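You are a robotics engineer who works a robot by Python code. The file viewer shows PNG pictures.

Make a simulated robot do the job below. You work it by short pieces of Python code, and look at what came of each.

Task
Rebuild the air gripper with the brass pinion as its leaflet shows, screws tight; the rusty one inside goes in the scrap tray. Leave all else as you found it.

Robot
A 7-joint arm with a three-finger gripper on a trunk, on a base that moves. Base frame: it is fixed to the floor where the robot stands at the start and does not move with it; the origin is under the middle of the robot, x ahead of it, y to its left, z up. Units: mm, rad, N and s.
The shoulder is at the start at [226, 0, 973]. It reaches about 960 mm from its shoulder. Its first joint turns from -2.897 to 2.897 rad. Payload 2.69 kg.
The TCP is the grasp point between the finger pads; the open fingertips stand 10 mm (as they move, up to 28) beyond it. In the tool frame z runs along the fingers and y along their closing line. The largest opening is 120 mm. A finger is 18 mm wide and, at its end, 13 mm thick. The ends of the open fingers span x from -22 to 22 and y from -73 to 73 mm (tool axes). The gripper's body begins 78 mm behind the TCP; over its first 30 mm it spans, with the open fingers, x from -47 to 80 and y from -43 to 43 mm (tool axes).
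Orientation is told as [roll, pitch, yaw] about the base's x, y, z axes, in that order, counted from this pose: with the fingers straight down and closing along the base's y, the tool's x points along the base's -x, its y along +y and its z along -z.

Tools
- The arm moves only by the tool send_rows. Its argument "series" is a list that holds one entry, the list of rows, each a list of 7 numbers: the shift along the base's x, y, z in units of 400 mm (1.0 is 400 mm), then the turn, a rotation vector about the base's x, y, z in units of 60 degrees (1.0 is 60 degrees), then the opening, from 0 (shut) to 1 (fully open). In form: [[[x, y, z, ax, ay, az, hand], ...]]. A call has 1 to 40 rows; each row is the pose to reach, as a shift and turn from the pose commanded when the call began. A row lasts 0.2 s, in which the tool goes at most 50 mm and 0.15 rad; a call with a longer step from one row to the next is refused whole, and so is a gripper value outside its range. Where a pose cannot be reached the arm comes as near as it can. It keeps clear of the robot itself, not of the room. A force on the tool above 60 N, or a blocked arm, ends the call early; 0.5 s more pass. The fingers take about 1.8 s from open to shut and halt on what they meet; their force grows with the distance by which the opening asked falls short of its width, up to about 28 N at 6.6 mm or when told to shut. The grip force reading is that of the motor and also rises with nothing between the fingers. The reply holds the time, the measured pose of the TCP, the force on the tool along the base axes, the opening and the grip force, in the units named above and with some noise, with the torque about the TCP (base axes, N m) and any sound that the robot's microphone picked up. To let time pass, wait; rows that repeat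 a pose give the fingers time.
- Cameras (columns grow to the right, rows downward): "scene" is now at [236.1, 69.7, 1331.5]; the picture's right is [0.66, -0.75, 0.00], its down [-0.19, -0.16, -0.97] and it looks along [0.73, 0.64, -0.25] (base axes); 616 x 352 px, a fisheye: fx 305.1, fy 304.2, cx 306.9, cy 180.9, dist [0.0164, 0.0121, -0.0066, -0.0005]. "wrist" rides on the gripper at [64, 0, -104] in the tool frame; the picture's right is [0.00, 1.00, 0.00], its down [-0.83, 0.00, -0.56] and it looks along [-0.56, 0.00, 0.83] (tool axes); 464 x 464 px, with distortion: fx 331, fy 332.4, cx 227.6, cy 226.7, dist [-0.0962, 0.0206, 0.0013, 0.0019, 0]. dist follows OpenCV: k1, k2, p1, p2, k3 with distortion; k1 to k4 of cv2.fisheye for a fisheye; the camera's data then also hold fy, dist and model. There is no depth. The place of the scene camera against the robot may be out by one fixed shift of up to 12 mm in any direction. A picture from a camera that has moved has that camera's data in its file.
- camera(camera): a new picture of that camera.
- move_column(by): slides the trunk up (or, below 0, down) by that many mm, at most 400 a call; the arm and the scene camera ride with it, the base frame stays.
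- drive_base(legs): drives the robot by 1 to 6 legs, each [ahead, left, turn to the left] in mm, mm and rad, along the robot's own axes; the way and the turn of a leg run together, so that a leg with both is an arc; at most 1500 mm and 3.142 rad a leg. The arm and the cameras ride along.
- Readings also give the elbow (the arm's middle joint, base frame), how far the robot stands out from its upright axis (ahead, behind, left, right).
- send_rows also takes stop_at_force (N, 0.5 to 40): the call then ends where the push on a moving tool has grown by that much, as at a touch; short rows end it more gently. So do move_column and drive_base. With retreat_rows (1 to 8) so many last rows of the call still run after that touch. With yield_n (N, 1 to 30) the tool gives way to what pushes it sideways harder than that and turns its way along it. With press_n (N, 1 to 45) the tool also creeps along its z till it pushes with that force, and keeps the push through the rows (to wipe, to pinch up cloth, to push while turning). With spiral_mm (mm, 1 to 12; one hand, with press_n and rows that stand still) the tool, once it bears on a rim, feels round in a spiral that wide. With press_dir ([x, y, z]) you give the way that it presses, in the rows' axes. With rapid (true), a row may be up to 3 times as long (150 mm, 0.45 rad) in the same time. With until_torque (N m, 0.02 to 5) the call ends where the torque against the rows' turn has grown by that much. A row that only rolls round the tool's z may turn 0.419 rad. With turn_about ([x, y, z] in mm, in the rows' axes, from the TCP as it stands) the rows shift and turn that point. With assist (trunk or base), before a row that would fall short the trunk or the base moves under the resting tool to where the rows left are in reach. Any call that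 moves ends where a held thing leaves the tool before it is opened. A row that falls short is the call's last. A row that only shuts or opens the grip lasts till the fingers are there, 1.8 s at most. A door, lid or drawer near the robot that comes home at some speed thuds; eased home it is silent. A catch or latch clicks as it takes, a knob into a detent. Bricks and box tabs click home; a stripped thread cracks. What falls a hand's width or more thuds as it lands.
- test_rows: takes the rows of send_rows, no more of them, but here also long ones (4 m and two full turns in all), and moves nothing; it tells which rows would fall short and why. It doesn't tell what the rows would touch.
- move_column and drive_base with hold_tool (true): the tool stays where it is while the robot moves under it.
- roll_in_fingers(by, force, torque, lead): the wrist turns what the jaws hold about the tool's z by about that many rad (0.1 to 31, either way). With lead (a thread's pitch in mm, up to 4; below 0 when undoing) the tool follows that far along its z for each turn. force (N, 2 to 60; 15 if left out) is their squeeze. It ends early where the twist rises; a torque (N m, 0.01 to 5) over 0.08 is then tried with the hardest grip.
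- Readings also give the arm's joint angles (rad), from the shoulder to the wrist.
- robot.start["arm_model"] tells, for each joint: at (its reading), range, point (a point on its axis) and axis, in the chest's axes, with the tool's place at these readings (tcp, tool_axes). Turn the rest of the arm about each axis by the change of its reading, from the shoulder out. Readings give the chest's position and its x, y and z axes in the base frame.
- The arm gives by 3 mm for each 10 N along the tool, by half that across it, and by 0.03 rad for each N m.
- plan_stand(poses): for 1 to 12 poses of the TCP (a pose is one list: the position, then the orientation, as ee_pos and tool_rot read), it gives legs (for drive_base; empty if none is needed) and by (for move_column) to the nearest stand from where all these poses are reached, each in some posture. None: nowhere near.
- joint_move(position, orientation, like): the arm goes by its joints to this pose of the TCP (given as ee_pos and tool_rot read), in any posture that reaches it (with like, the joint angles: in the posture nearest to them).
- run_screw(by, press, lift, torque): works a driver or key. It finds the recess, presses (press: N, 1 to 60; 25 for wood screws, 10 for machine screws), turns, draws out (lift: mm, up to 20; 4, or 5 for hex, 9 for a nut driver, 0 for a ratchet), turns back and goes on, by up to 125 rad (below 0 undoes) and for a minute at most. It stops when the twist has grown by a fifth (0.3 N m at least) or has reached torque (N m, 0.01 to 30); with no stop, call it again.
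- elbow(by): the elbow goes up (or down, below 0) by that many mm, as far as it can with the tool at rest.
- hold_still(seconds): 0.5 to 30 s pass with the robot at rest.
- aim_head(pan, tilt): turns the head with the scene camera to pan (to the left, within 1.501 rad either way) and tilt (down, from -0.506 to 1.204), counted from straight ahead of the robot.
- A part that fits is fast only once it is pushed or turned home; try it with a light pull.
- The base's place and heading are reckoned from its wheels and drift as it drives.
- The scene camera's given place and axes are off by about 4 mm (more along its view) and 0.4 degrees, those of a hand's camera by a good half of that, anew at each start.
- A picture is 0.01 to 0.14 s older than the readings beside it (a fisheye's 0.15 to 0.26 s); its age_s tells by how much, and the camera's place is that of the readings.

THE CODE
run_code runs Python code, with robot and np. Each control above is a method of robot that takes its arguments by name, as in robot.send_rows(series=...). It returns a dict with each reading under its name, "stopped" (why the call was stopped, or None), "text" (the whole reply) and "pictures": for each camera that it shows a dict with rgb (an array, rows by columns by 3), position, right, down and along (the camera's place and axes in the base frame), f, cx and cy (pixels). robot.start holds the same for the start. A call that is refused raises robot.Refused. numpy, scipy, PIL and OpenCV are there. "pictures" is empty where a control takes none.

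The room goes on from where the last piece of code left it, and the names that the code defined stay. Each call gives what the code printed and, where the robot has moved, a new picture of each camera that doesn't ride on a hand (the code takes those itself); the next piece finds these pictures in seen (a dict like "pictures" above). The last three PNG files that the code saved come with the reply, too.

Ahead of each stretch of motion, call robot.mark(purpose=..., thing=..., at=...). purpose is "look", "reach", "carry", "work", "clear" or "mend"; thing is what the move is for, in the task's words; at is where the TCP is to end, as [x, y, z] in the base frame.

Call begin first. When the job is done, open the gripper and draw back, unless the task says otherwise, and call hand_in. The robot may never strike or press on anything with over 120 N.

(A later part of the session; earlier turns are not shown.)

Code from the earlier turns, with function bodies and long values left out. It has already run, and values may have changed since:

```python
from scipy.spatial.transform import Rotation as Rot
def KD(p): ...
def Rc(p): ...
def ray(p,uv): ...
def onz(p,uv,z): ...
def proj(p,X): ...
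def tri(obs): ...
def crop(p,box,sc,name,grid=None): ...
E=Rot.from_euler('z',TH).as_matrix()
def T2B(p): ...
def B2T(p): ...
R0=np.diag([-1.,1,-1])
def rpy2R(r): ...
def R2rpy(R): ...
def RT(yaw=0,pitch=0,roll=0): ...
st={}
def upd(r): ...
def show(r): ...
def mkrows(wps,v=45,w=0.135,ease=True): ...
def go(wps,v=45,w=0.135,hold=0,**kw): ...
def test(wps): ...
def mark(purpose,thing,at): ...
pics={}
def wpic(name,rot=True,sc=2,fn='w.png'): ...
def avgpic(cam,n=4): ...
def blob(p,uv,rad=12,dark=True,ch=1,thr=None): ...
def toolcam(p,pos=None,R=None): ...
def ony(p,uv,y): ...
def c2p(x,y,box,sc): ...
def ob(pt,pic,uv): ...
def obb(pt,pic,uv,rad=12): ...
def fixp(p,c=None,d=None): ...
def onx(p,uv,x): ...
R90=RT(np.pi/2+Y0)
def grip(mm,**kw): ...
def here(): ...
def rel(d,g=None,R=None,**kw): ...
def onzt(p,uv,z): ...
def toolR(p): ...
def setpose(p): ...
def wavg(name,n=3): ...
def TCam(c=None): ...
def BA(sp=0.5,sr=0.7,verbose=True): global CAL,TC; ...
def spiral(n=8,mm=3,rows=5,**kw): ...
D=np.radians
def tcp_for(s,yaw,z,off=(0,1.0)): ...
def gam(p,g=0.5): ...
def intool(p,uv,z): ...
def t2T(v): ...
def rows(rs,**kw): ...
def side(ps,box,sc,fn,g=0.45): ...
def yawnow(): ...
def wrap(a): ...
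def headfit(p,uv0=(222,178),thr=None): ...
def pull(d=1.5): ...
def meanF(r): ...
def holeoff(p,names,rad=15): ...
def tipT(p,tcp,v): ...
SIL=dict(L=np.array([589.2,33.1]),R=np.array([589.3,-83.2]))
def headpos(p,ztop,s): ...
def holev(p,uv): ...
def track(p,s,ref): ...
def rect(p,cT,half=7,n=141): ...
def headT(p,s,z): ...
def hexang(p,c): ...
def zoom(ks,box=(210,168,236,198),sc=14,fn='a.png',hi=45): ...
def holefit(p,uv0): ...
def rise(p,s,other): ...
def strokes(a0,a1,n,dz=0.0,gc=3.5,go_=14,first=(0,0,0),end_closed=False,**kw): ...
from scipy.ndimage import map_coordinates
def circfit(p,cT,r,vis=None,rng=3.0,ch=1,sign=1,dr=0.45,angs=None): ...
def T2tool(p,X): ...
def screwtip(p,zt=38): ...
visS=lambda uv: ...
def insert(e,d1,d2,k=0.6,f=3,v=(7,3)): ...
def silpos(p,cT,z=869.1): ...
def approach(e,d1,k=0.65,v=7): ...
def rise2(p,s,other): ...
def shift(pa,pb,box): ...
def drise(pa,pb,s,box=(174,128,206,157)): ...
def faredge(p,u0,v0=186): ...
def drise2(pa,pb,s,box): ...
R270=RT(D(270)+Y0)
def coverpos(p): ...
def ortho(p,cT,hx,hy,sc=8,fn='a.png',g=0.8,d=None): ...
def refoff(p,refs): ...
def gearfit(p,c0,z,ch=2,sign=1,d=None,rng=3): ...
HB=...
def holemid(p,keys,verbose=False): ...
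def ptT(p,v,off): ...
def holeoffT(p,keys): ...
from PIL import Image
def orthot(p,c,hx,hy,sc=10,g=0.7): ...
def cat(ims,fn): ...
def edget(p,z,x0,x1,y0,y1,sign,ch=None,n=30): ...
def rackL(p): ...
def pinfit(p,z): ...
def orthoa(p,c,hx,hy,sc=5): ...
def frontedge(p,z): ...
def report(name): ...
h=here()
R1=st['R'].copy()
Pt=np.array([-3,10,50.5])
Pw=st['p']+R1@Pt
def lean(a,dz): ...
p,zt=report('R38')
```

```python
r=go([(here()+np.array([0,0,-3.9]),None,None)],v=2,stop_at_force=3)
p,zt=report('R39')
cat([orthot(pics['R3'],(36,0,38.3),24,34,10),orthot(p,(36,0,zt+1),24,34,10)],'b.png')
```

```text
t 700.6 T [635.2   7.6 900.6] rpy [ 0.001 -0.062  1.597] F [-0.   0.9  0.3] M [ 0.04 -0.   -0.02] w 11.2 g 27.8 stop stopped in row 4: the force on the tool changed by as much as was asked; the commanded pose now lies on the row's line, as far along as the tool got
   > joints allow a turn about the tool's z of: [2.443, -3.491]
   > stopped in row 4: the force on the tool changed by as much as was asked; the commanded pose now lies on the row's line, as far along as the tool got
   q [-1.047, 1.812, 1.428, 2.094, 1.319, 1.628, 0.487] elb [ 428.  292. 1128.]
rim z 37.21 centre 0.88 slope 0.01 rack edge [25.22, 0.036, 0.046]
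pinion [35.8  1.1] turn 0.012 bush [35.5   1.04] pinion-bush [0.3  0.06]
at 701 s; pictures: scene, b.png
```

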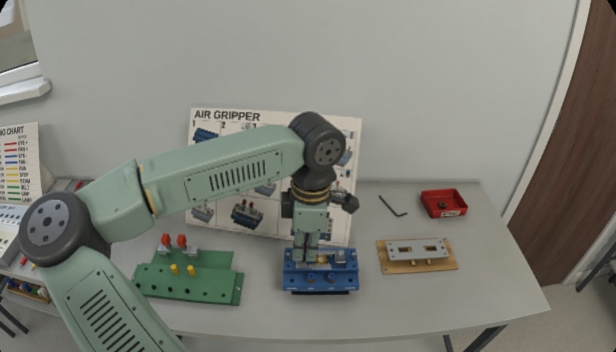

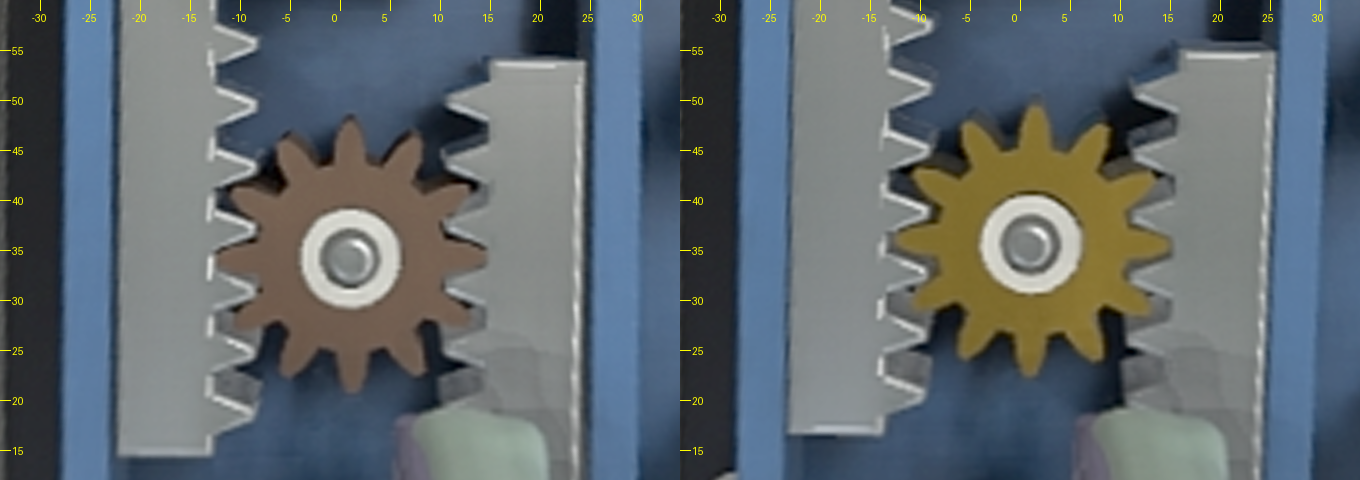

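```python
mark('clear','left rack',(634.5,5,932))
r=rows([(0,0,0,0,22)])
r=go([(here()+np.array([0,0,16]),None,None),((634.5,3,934),R90,30)],v=20)
p=wavg('R40',3)
i1=ortho(pics['P1'] if False else pics['R1'],(634,-25,860.7),36,75,7,None,0.7)
i2=ortho(p,(634,-25,860.7),36,75,7,None,0.7)
o=Image.new('RGB',(i1.width,i1.height*2)); o.paste(i1,(0,0)); o.paste(i2,(0,i1.height)); o.save('a.png')
for k in ['C1','C2','C3','C4','C5','C6','C7','P1']:
    q=pics[k]; e=Rot.from_matrix(E.T@q['Rt']@R0).as_euler('xyz'); print(k,q['ee'],e.round(3).tolist())
```

```text
t 702.0 T [632.9   3.6 934.3] rpy [ 0.002 -0.003  1.575] F [-0.6 -0.9 -0.1] M [-0.01  0.01 -0.01] w 29.4 g 0.1 stop None
   > joints allow a turn about the tool's z of: [2.443, -3.665]
   q [-1.068, 1.82, 1.34, 2.068, 1.243, 1.649, 0.531] elb [ 424.  292. 1133.]
C1 [633.3  -25.54 960.8 ] [0.002, 0.005, -1.571]
C2 [633.17 -24.98 901.4 ] [-0.001, -0.004, -1.572]
C3 [633.16 -26.65 888.9 ] [-0.002, -0.003, -1.571]
C4 [633.68 -25.04 893.9 ] [-0.003, -0.004, -1.572]
C5 [634.47 -24.87 915.9 ] [-0.002, -0.004, -1.572]
C6 [ 692.21 -259.55  861.1 ] [0.004, 0.0, -1.564]
C7 [ 691.48 -258.89  873.8 ] [0.004, -0.002, -1.564]
P1 [635.5  -27.52 935.1 ] [-0.002, 0.002, 3.14]
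at 702 s; pictures: scene, a.png
```

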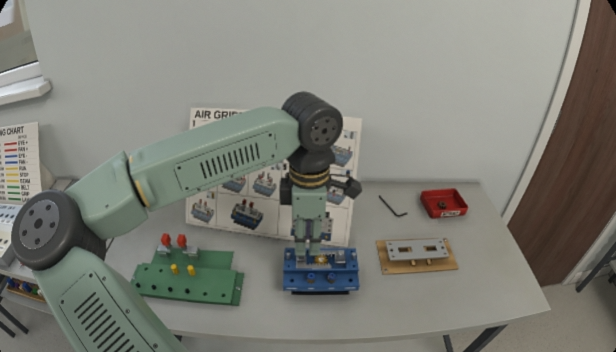

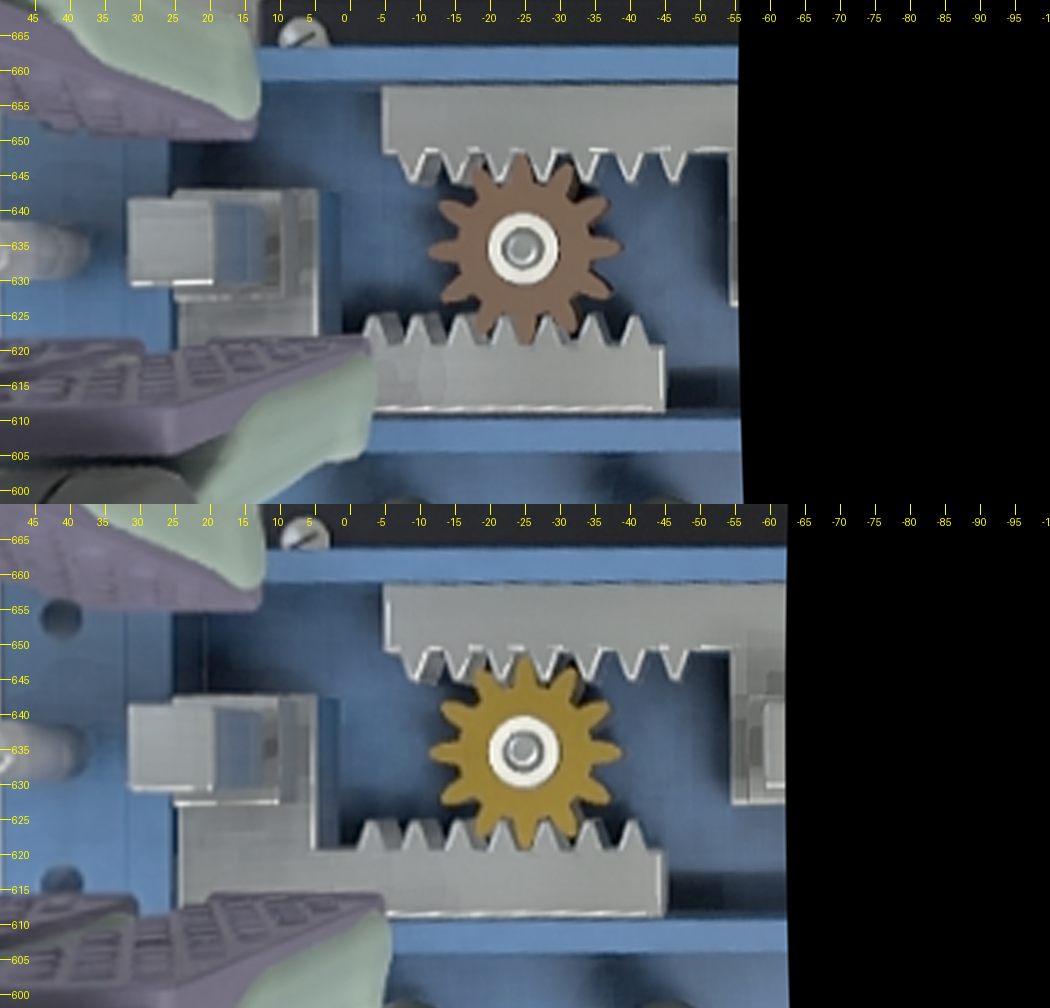

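```python
mark('reach','cover',(691.5,-259.9,838.7))
wps=[((636,-110,948),RT(D(130)),40),((668,-215,940),RT(D(212)),58),((691.5,-259.7,900),R270,68),((691.5,-259.7,874),R270,68)]
print(test(wps))
r=go(wps,v=[45,45,40,20],w=0.145)
p=wavg('C8',3)
side([pics['C7'],p],(0,0,464,464),1.5,'a.png',0.7)
side([pics['C3'],pics['C5']],(0,0,464,464),1.5,'b.png',0.7)
```

```text
every row is in reach
None
t 707.6 T [ 691.3 -259.2  873.1] rpy [ 0.004  0.003 -1.566] F [ 0.5 -0.2  0.1] M [-0.01 -0.01 -0.01] w 68.3 g 0.1 stop None
   > joints allow a turn about the tool's z of: [5.934, -0.175]
   q [-0.305, 1.909, 1.698, 1.656, 1.244, 1.422, -2.873] elb [ 561.   76. 1151.]
at 708 s; pictures: scene, a.png, b.png
```

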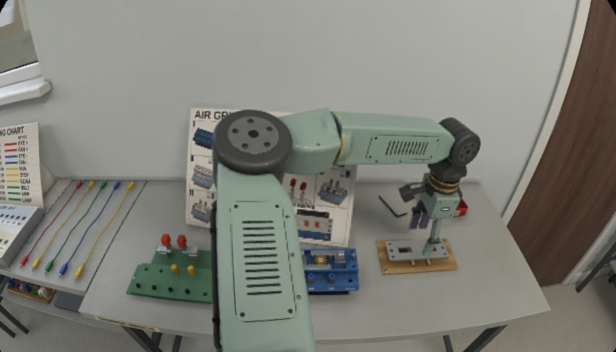

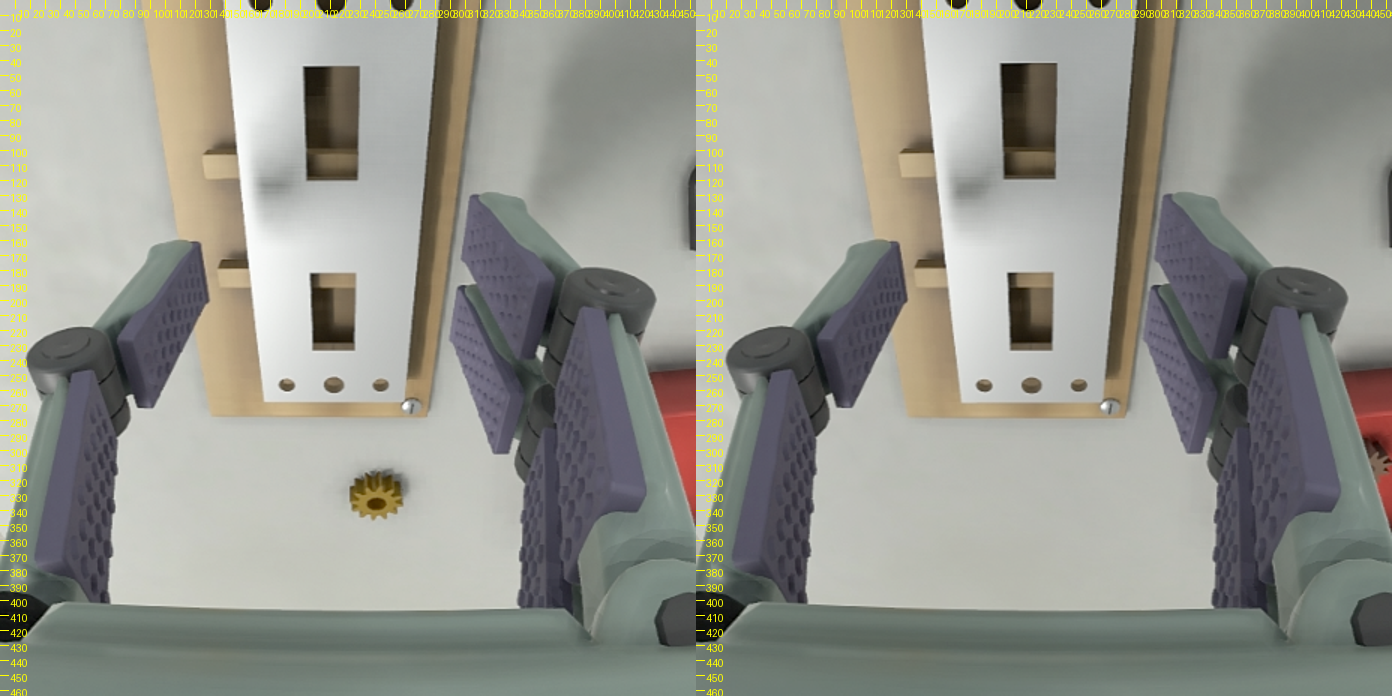

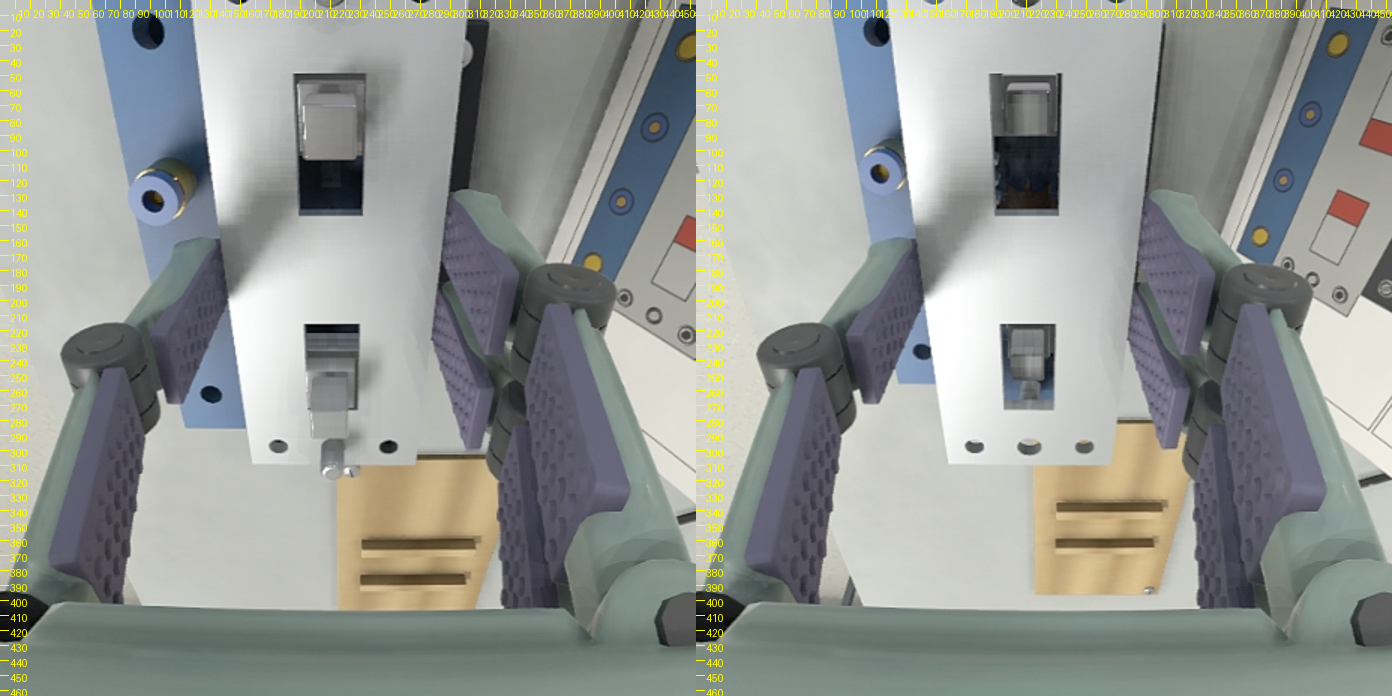

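```python
r=go([((691.5,-259.9,838.8),R270,68)],v=14,stop_at_force=5)
p0=wavg('C9',3)
r=grip(53)
p=wavg('C10',3)
side([pics['C5'],p],(100,0,340,330),2.9,'a.png',0.9)
```

```text
t 709.6 T [ 692.6 -260.7  841. ] rpy [-0.006 -0.001 -1.567] F [-0.5 -0.4 -0.3] M [ 0.01  0.01 -0.01] w 68.3 g 0.0 stop None
   > joints allow a turn about the tool's z of: [5.934, -0.175]
   q [-0.295, 1.854, 1.733, 1.656, 1.293, 1.393, -2.882] elb [ 571.   73. 1132.]
t 710.7 T [ 692.5 -260.7  840.9] rpy [-0.006 -0.001 -1.567] F [-0.1 -0.7  0.6] M [-0.01 -0.02 -0.03] w 58.0 g 16.3 stop None
   > mean force: [0.07, 0.15, 0.18]
   > joints allow a turn about the tool's z of: [5.934, -0.175]
   q [-0.295, 1.854, 1.733, 1.658, 1.293, 1.391, -2.882] elb [ 571.   73. 1132.]
at 711 s; pictures: scene, a.png
```

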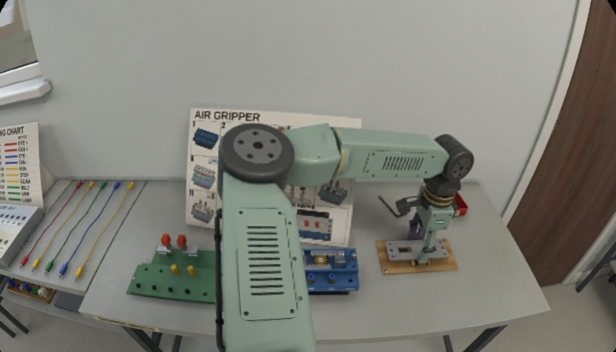

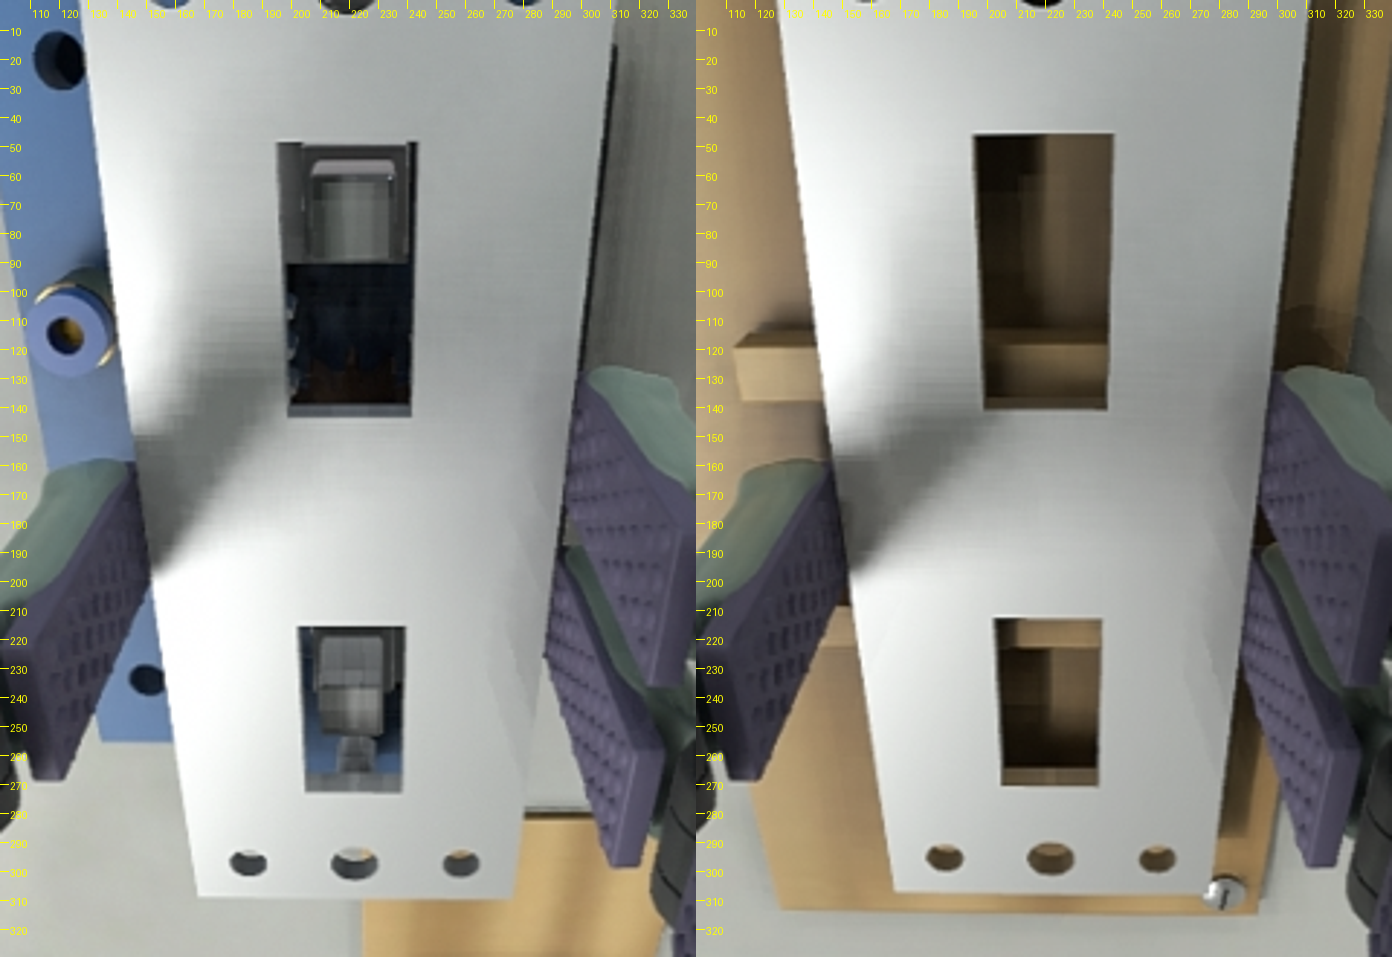

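```python
mark('carry','cover',(633.5,-26.5,889.5))
wps=[((692,-260,880),R270,None),((678,-215,935),R270,None),((640,-60,938),R270,None),((633.7,-26.3,928),R270,None),((633.7,-26.3,915),R270,None)]
print(test(wps))
r=go(wps,v=[25,35,42,25,10])
p=wavg('C11',3)
side([pics['C5'],p],(70,0,340,330),2.6,'a.png',0.8)
```

```text
every row is in reach
None
t 714.0 T [634.3 -26.3 913.2] rpy [ 0.005 -0.002 -1.568] F [-0.1  0.4 -0.9] M [-0.03  0.02  0.  ] w 58.0 g 16.5 stop None
   > joints allow a turn about the tool's z of: [5.76, -0.349]
   q [-1.014, 1.878, 1.424, 2.089, 1.237, 1.539, -2.66] elb [ 435.  278. 1146.]
at 714 s; pictures: scene, a.png
```

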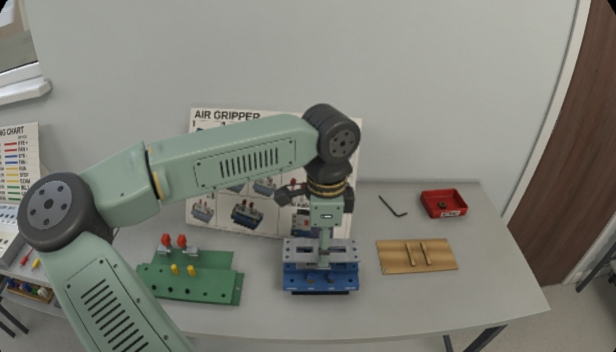

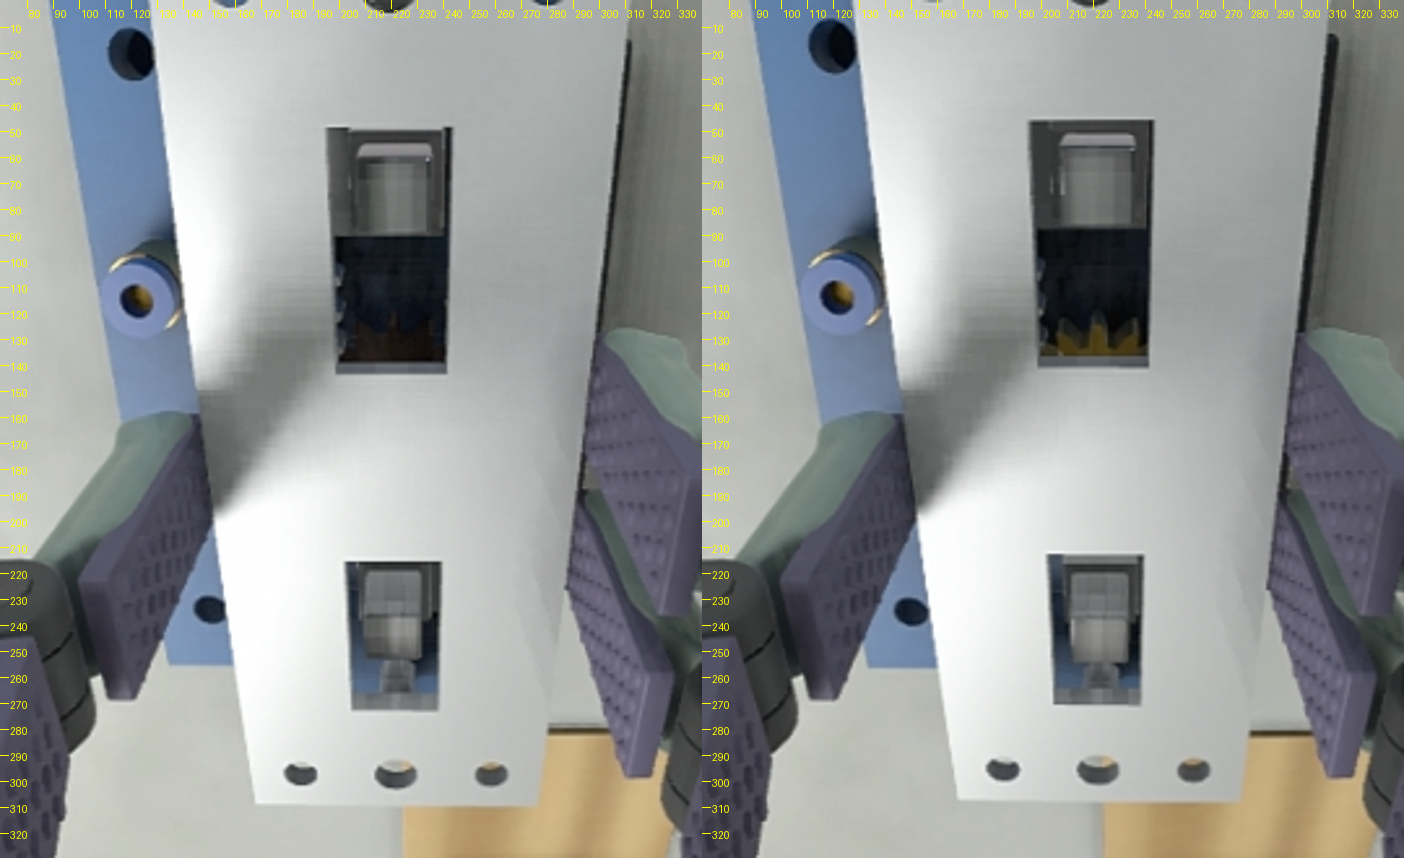

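```python
print(HB,SIL)
from scipy.optimize import least_squares
def uvof(p,XT): return proj(fixp(p),T2B(np.atleast_2d(XT)))[0]
def tooluv(p,X): return proj(fixp(p),(p['pt']+0.5*p['d'])+np.atleast_2d(X)@p['Rt'].T)
def body_in_tool(p):
    L=circfit(p,(589.2,33.1,848.3),4.2,ch=2,rng=3)[0]; Rr=circfit(p,(589.3,-83.2,848.3),4.2,ch=2,rng=3)[0]
    a,b=T2tool(p,L),T2tool(p,Rr); cam=p['Rt'].T@(fixp(p)['position']-(p['pt']+0.5*p['d']))
    s=116.3/np.linalg.norm(a-b); a=cam+(a-cam)*s; b=cam+(b-cam)*s
    u=(a-b)/116.3; zz=p['Rt'].T@np.array([0,0,-1.]); v=np.cross(zz,u)
    c=(a+b)/2+v*45-zz*16.4
    return c,np.arctan2(u[1],u[0]),s
def edge1(p,z,axis,lo,hi,a0,a1,sign,n=15):
    a=np.log(p['rgb'].astype(float).mean(2)+10); ts=np.linspace(a0,a1,n); ss=np.arange(lo,hi,0.04); out=[]
    for t in ts:
        P=np.c_[ss,np.full(len(ss),t),np.full(len(ss),z)] if axis==0 else np.c_[np.full(len(ss),t),ss,np.full(len(ss),z)]
        uv=tooluv(p,P); s=map_coordinates(p['rgb'].astype(float).mean(2),[uv[:,1],uv[:,0]],order=3); g=np.convolve(sign*np.gradient(s),np.ones(9)/9,'same'); out.append(ss[g.argmax()])
    return float(np.median(out))
def cover_in_tool(p,z=24.2):
    x1=edge1(p,z,0,46,54,-6,6,1); x2=edge1(p,z,0,-24,-14,-6,6,1)   # outer edge of the left slot, inner edge of the right slot
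    yl=(edge1(p,z,1,-11,-6,22,45,-1)+edge1(p,z,1,6,11,22,45,1))/2
    yr=(edge1(p,z,1,-11,-6,-44,-20,-1)+edge1(p,z,1,6,11,-44,-20,1))/2
    return x1,x2,yl,yr
for k in ('C3','C4','C5','C10','C11'):
    q=pics[k]
    print(k,np.round(cover_in_tool(q),2),[np.round(x,4) for x in body_in_tool(q)] if k!='C10' else '')
cat([orthot(pics[k],(0,0,24.2),75,32,6.5) for k in ('C3','C5','C11')],'a.png')
```

```text
{'BL': ((653.2, 40.95, 860.7), 3.1, 2, 1), 'FL': ((615.2, 40.95, 860.7), 3.1, 2, 1), 'BR': ((653.2, -91.05, 860.7), 3.1, 2, 1), 'FR': ((615.2, -91.05, 860.7), 3.1, 2, 1)} {'L': array([589.2,  33.1]), 'R': array([589.3, -83.2])}
C3 [ 49.48 -16.04  -0.1   -0.18] [array([ 0.53, -0.88, 25.32]), np.float64(-0.0032), np.float64(1.0069)]
C4 [ 49.48 -16.    -0.16  -0.18] [array([-0.18, -0.68, 30.78]), np.float64(-0.003), np.float64(1.0118)]
C5 [ 49.12 -16.    -0.2   -0.12] [array([-0.3 , -0.66, 53.76]), np.float64(-0.0031), np.float64(1.0125)]
C10 [ 50.36 -14.6   -0.2   -0.06] 
C11 [ 50.36 -14.6   -0.18  -0.08] [array([ 0.94, -0.04, 51.43]), np.float64(0.0001), np.float64(1.0175)]
at 714 s; pictures: a.png
```

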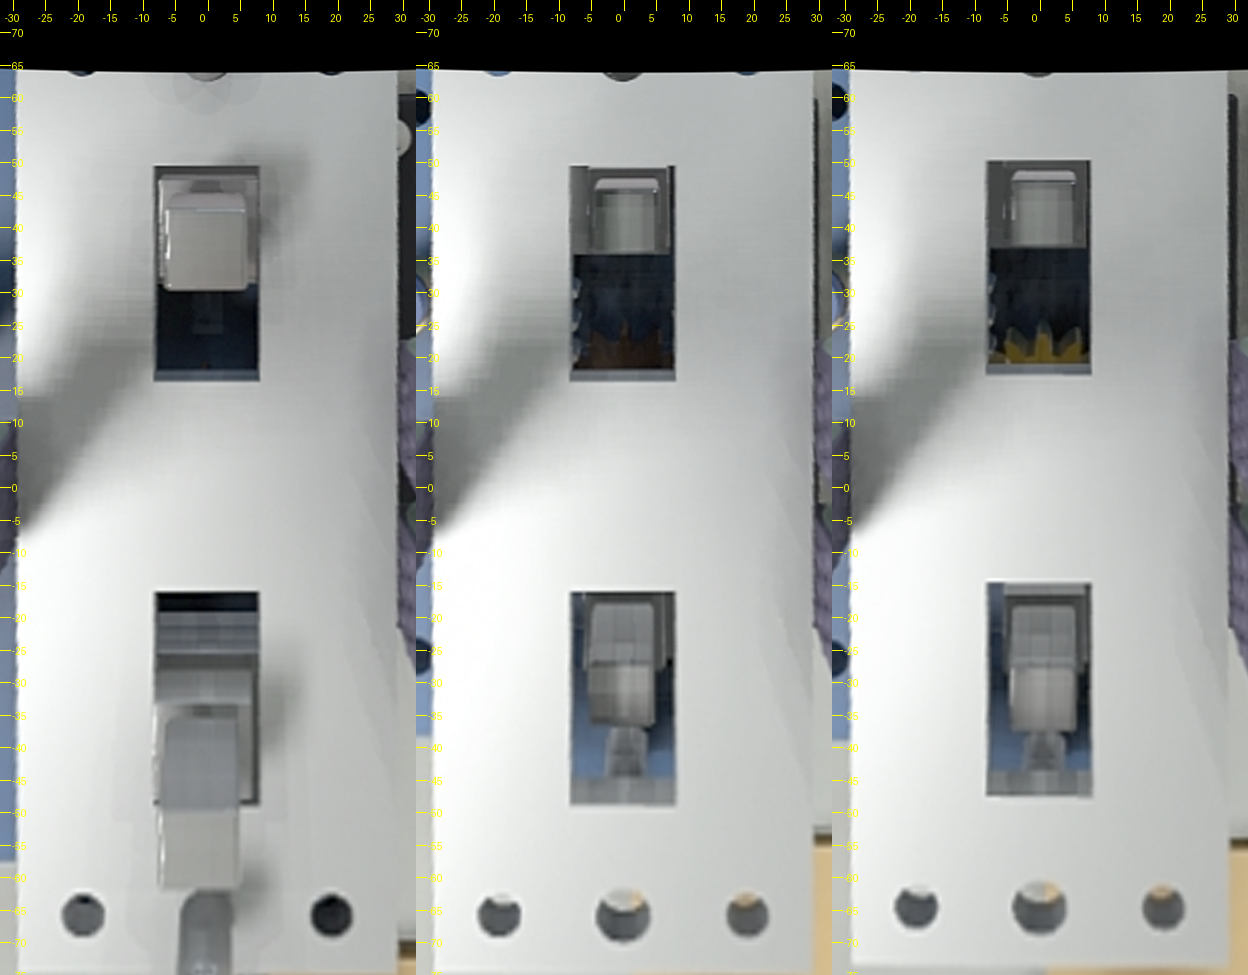

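```python
r=go([(here()+np.array([0.5,0,-5.5]),RT(-1.572),None)],v=3,stop_at_force=3)
p=wavg('C12',3)
print(np.round(cover_in_tool(p),2),[np.round(x,4) for x in body_in_tool(p)])
side([pics['C4'],p],(70,0,340,330),2.6,'a.png',0.8)
```

```text
t 715.1 T [633.9 -25.9 907.6] rpy [-0.003 -0.001 -1.567] F [-0.1 -0.8 -0.2] M [-0.    0.03  0.02] w 58.0 g 16.5 stop None
   > joints allow a turn about the tool's z of: [5.76, -0.349]
   q [-1.009, 1.871, 1.44, 2.086, 1.241, 1.536, -2.66] elb [ 436.  275. 1147.]
[ 49.8  -14.68  -0.16  -0.06] [array([ 0.69,  0.31, 45.66]), np.float64(0.0009), np.float64(1.0154)]
at 715 s; pictures: scene, a.png
```

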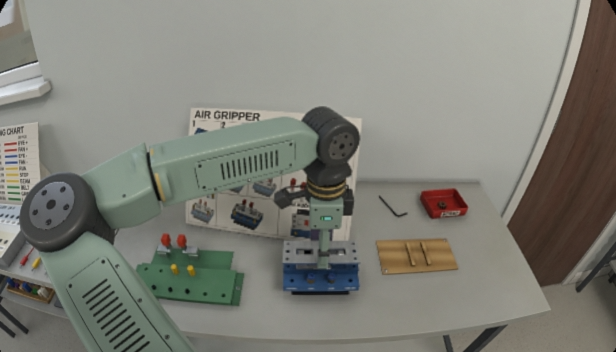

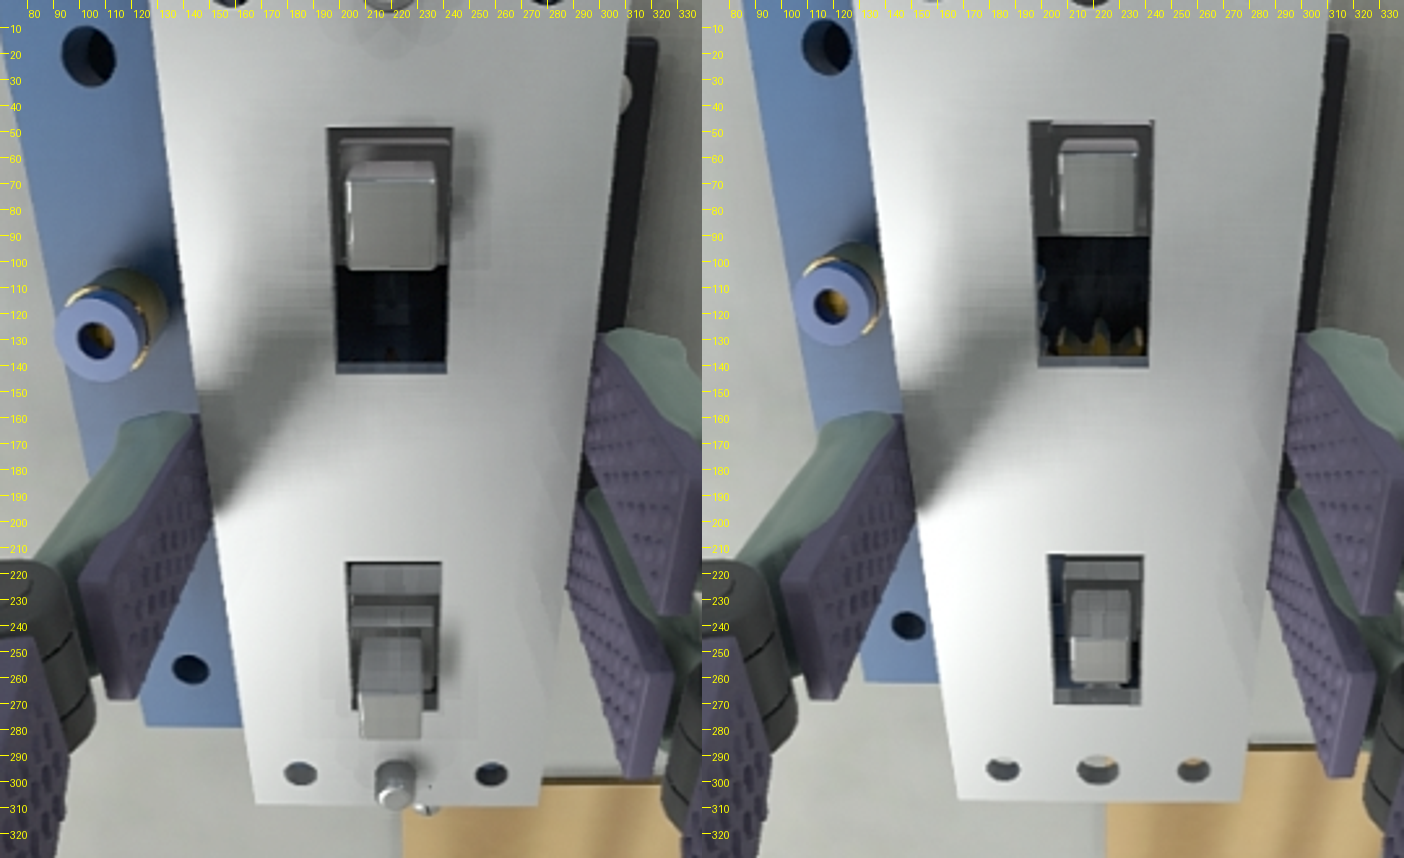

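```python
r=rows([(0.45,0,-0.5,-0.003,53),(0.9,0,-1.0,-0.006,53),(0.9,0,-1.0,-0.006,53)],stop_at_force=3); show(r)
p=wavg('C13',3)
print(np.round(cover_in_tool(p),2),[np.round(x,4) for x in body_in_tool(p)])
side([pics['C4'],p],(70,0,340,330),2.6,'a.png',0.8)
```

```text
t 716.0 T [634.9 -26.1 906.7] rpy [-0.004 -0.001 -1.576] F [-0.4  0.1 -1.3] M [-0.02  0.01  0.01] w 58.0 g 16.8 stop None
   > joints allow a turn about the tool's z of: [5.76, -0.349]
   q [-1.007, 1.869, 1.442, 2.084, 1.244, 1.534, -2.649] elb [ 438.  278. 1145.]
[ 49.8  -14.72  -0.18  -0.08] [array([ 0.93, -0.77, 44.17]), np.float64(-0.0087), np.float64(1.0125)]
at 716 s; pictures: scene, a.png
```

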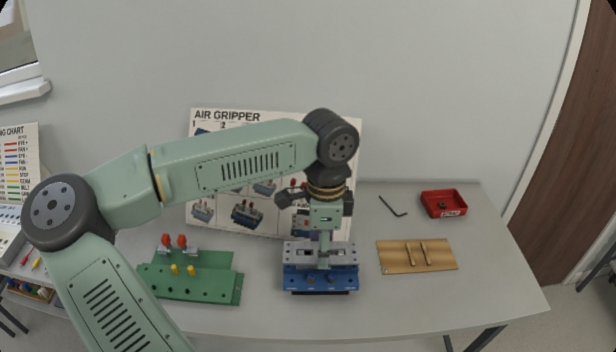

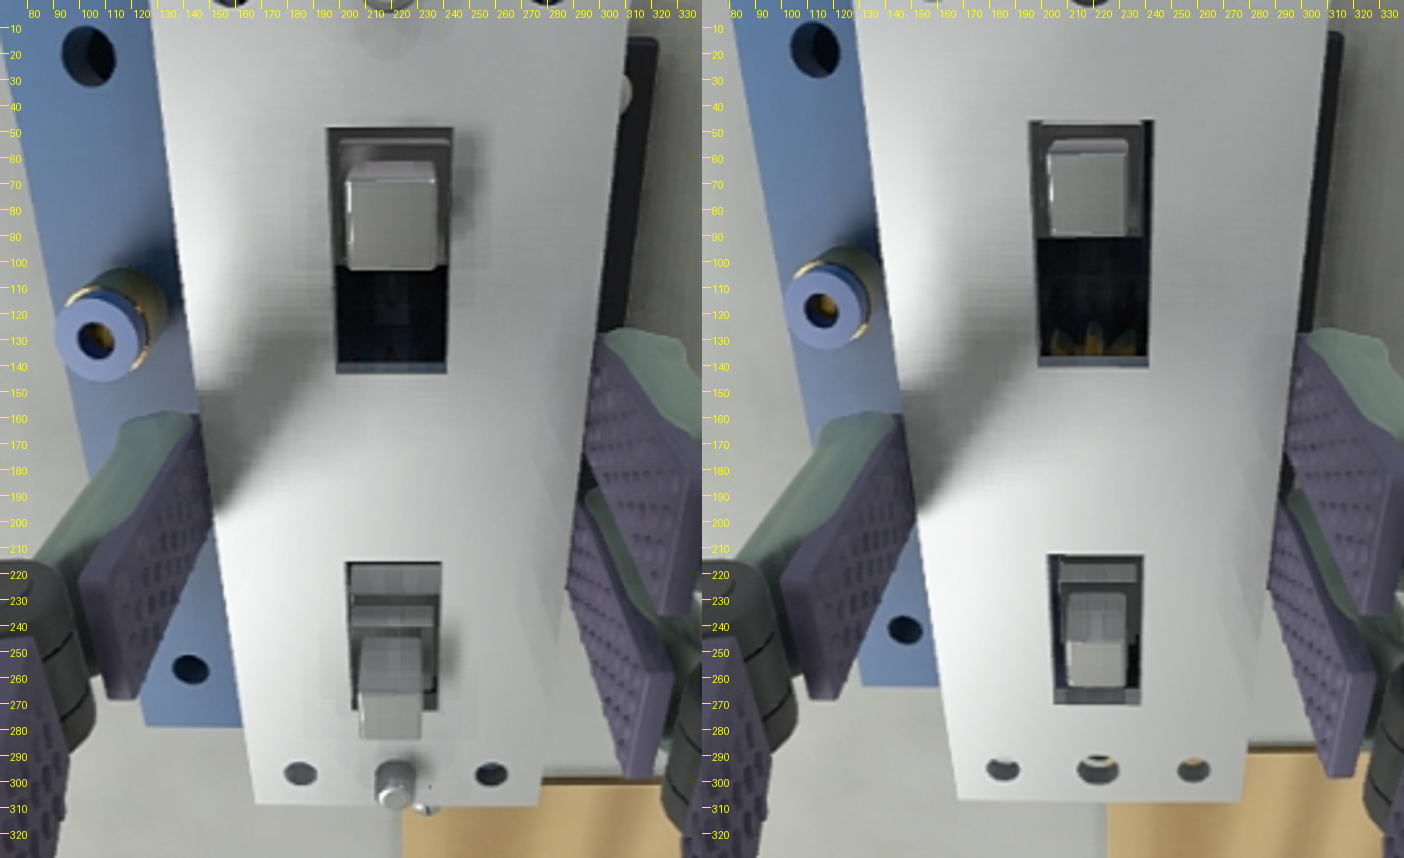

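```python
r=go([(here()+np.array([0,0,-8.0]),None,None)],v=2,stop_at_force=3)
p=wavg('C14',3)
print(np.round(cover_in_tool(p),2),[np.round(x,4) for x in body_in_tool(p)])
side([pics['C4'],p],(70,0,340,330),2.6,'a.png',0.8)
```

```text
t 717.6 T [635.  -25.9 898. ] rpy [-0.005 -0.001 -1.576] F [ 0.1 -0.4 -0.8] M [-0.02  0.04 -0.02] w 58.0 g 16.6 stop None
   > joints allow a turn about the tool's z of: [5.585, -0.349]
   q [-1.005, 1.861, 1.459, 2.091, 1.26, 1.522, -2.653] elb [ 435.  278. 1144.]
[ 50.36 -14.6   -0.18  -0.06] [array([ 0.86, -0.81, 36.01]), np.float64(-0.0077), np.float64(1.0125)]
at 718 s; pictures: scene, a.png
```

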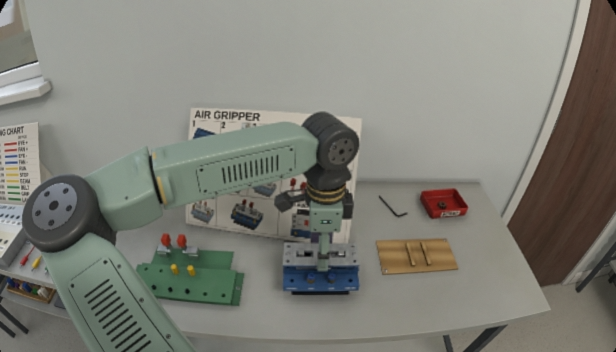

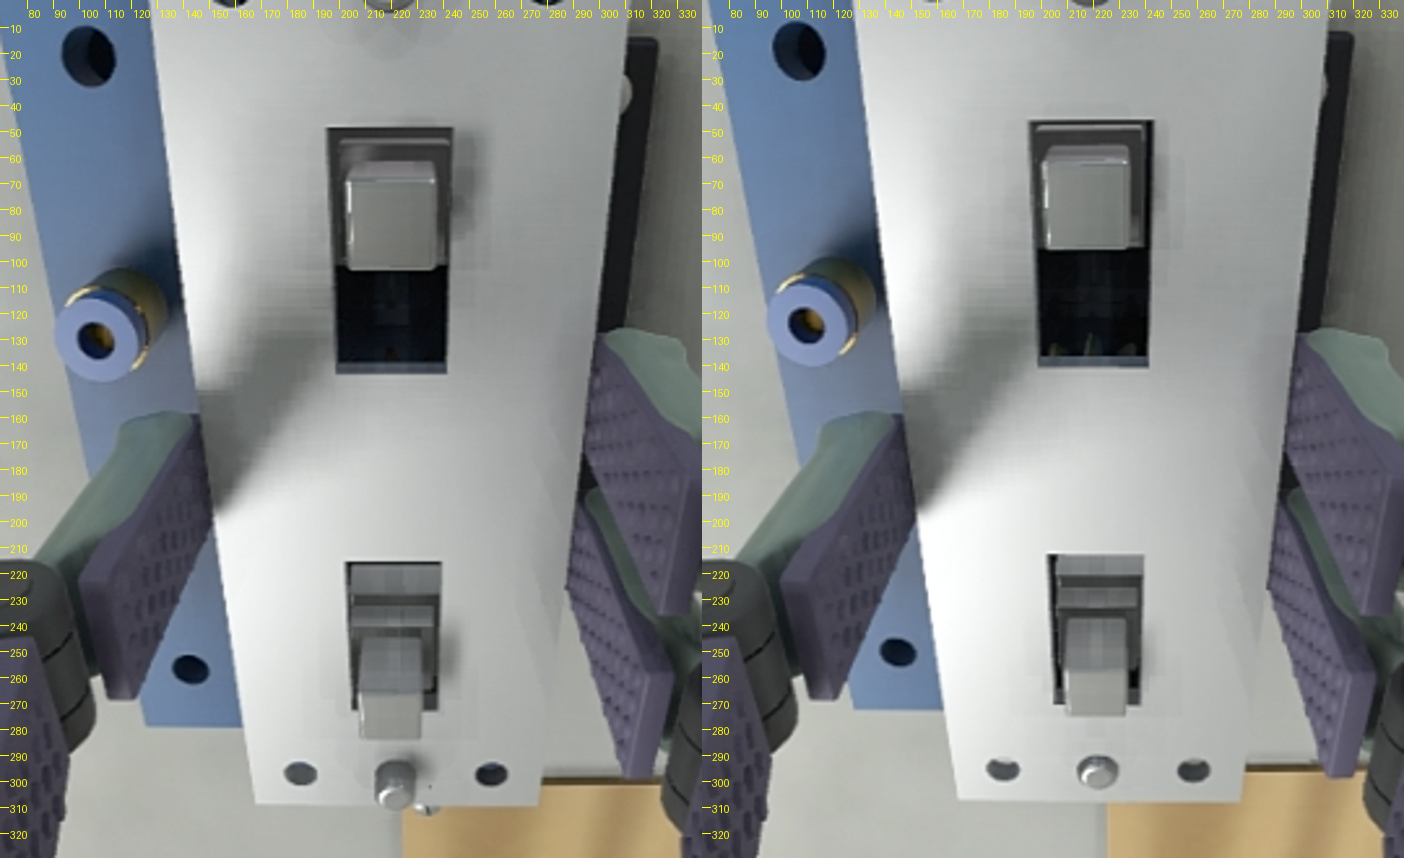

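```python
r=go([(here()+np.array([0,0,-10.8]),None,None)],v=2.5,stop_at_force=4)
p=wavg('C15',3)
print(np.round(cover_in_tool(p),2),[np.round(x,4) for x in body_in_tool(p)])
side([pics['C3'],p],(70,0,340,330),2.6,'a.png',0.8)
```

```text
t 719.2 T [635.3 -25.6 894.5] rpy [-0.004 -0.001 -1.576] F [-1.4  0.8 -0.7] M [-0.    0.06  0.03] w 58.0 g 16.1 stop stopped in row 5: the force on the tool changed by as much as was asked; the commanded pose now lies on the row's line, as far along as the tool got
   > joints allow a turn about the tool's z of: [5.585, -0.349]
   > stopped in row 5: the force on the tool changed by as much as was asked; the commanded pose now lies on the row's line, as far along as the tool got
   q [-1.005, 1.857, 1.47, 2.094, 1.269, 1.515, -2.655] elb [ 442.  279. 1142.]
[ 50.16 -14.76  -0.14  -0.14] [array([ 0.67, -1.01, 31.63]), np.float64(-0.007), np.float64(1.0104)]
at 719 s; pictures: scene, a.png
```

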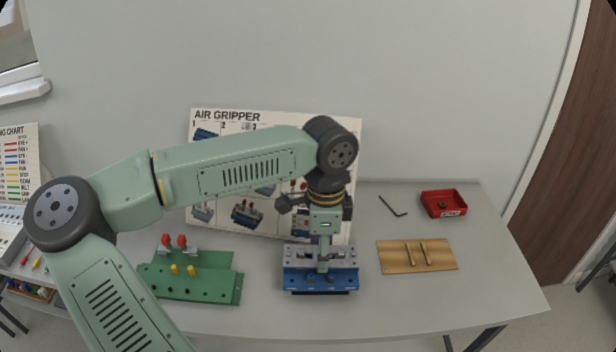

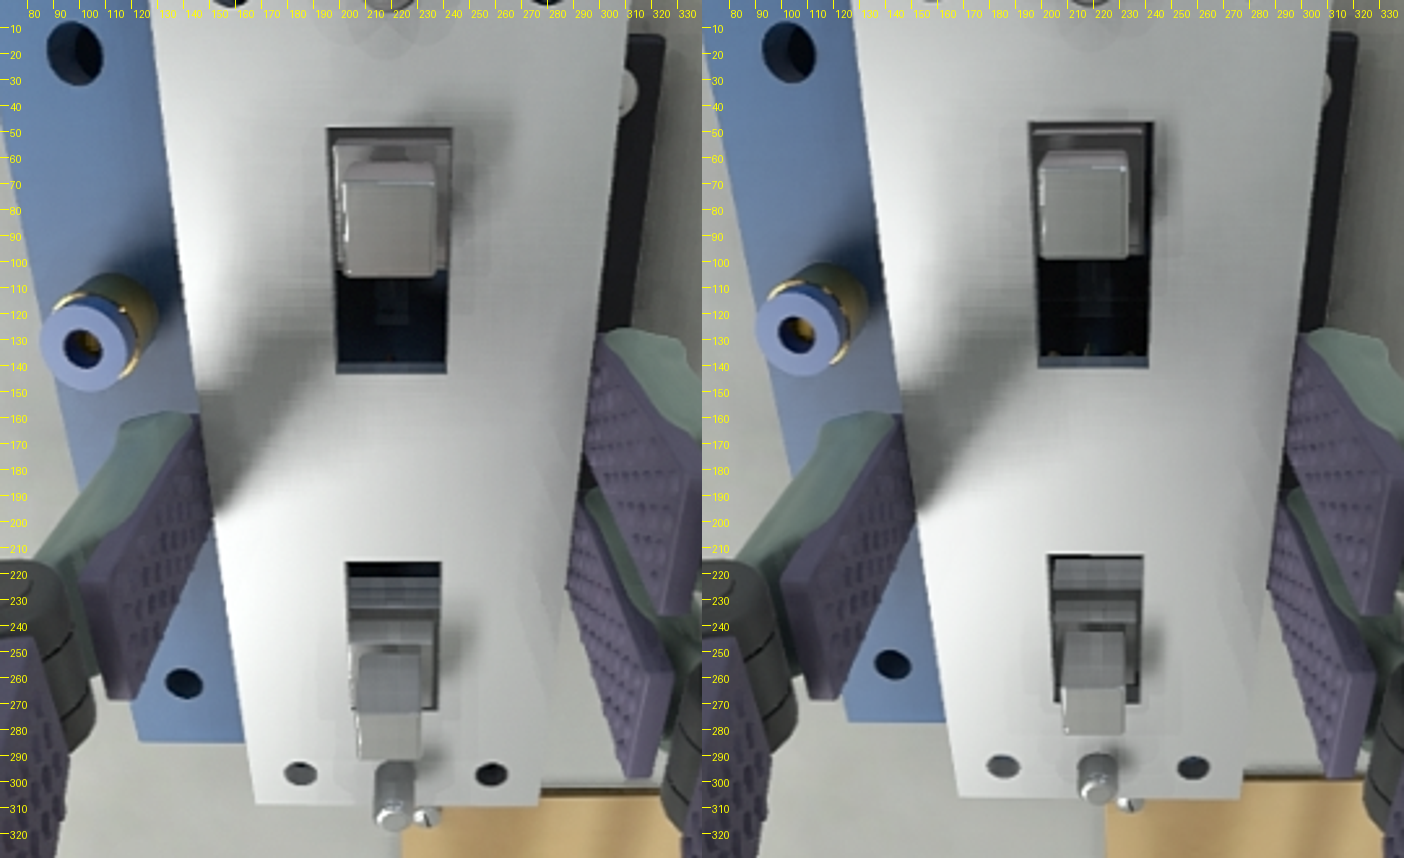

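```python
r=rows([(-0.5,0,0,0.003,53),(-1.0,0,0,0.006,53),(-1.0,0,0,0.006,53),(-1.0,0,-1,0.006,53),(-1.0,0,-2.5,0.006,53)],stop_at_force=4); show(r)
p=wavg('C16',3)
print(np.round(cover_in_tool(p),2),[np.round(x,4) for x in body_in_tool(p)])
side([pics['C3'],p],(70,0,340,330),2.6,'a.png',0.8)
```

```text
t 720.6 T [634.1 -25.7 891.5] rpy [-0.004 -0.001 -1.576] F [ 0.1 -0.3 -0.8] M [-0.03 -0.05  0.  ] w 58.0 g 16.7 stop None
   > joints allow a turn about the tool's z of: [5.585, -0.349]
   q [-1.005, 1.855, 1.473, 2.098, 1.272, 1.511, -2.656] elb [ 439.  278. 1139.]
[ 50.12 -14.72  -0.14  -0.06] [array([ 0.74, -0.51, 29.59]), np.float64(-0.0079), np.float64(1.0175)]
at 721 s; pictures: scene, a.png
```

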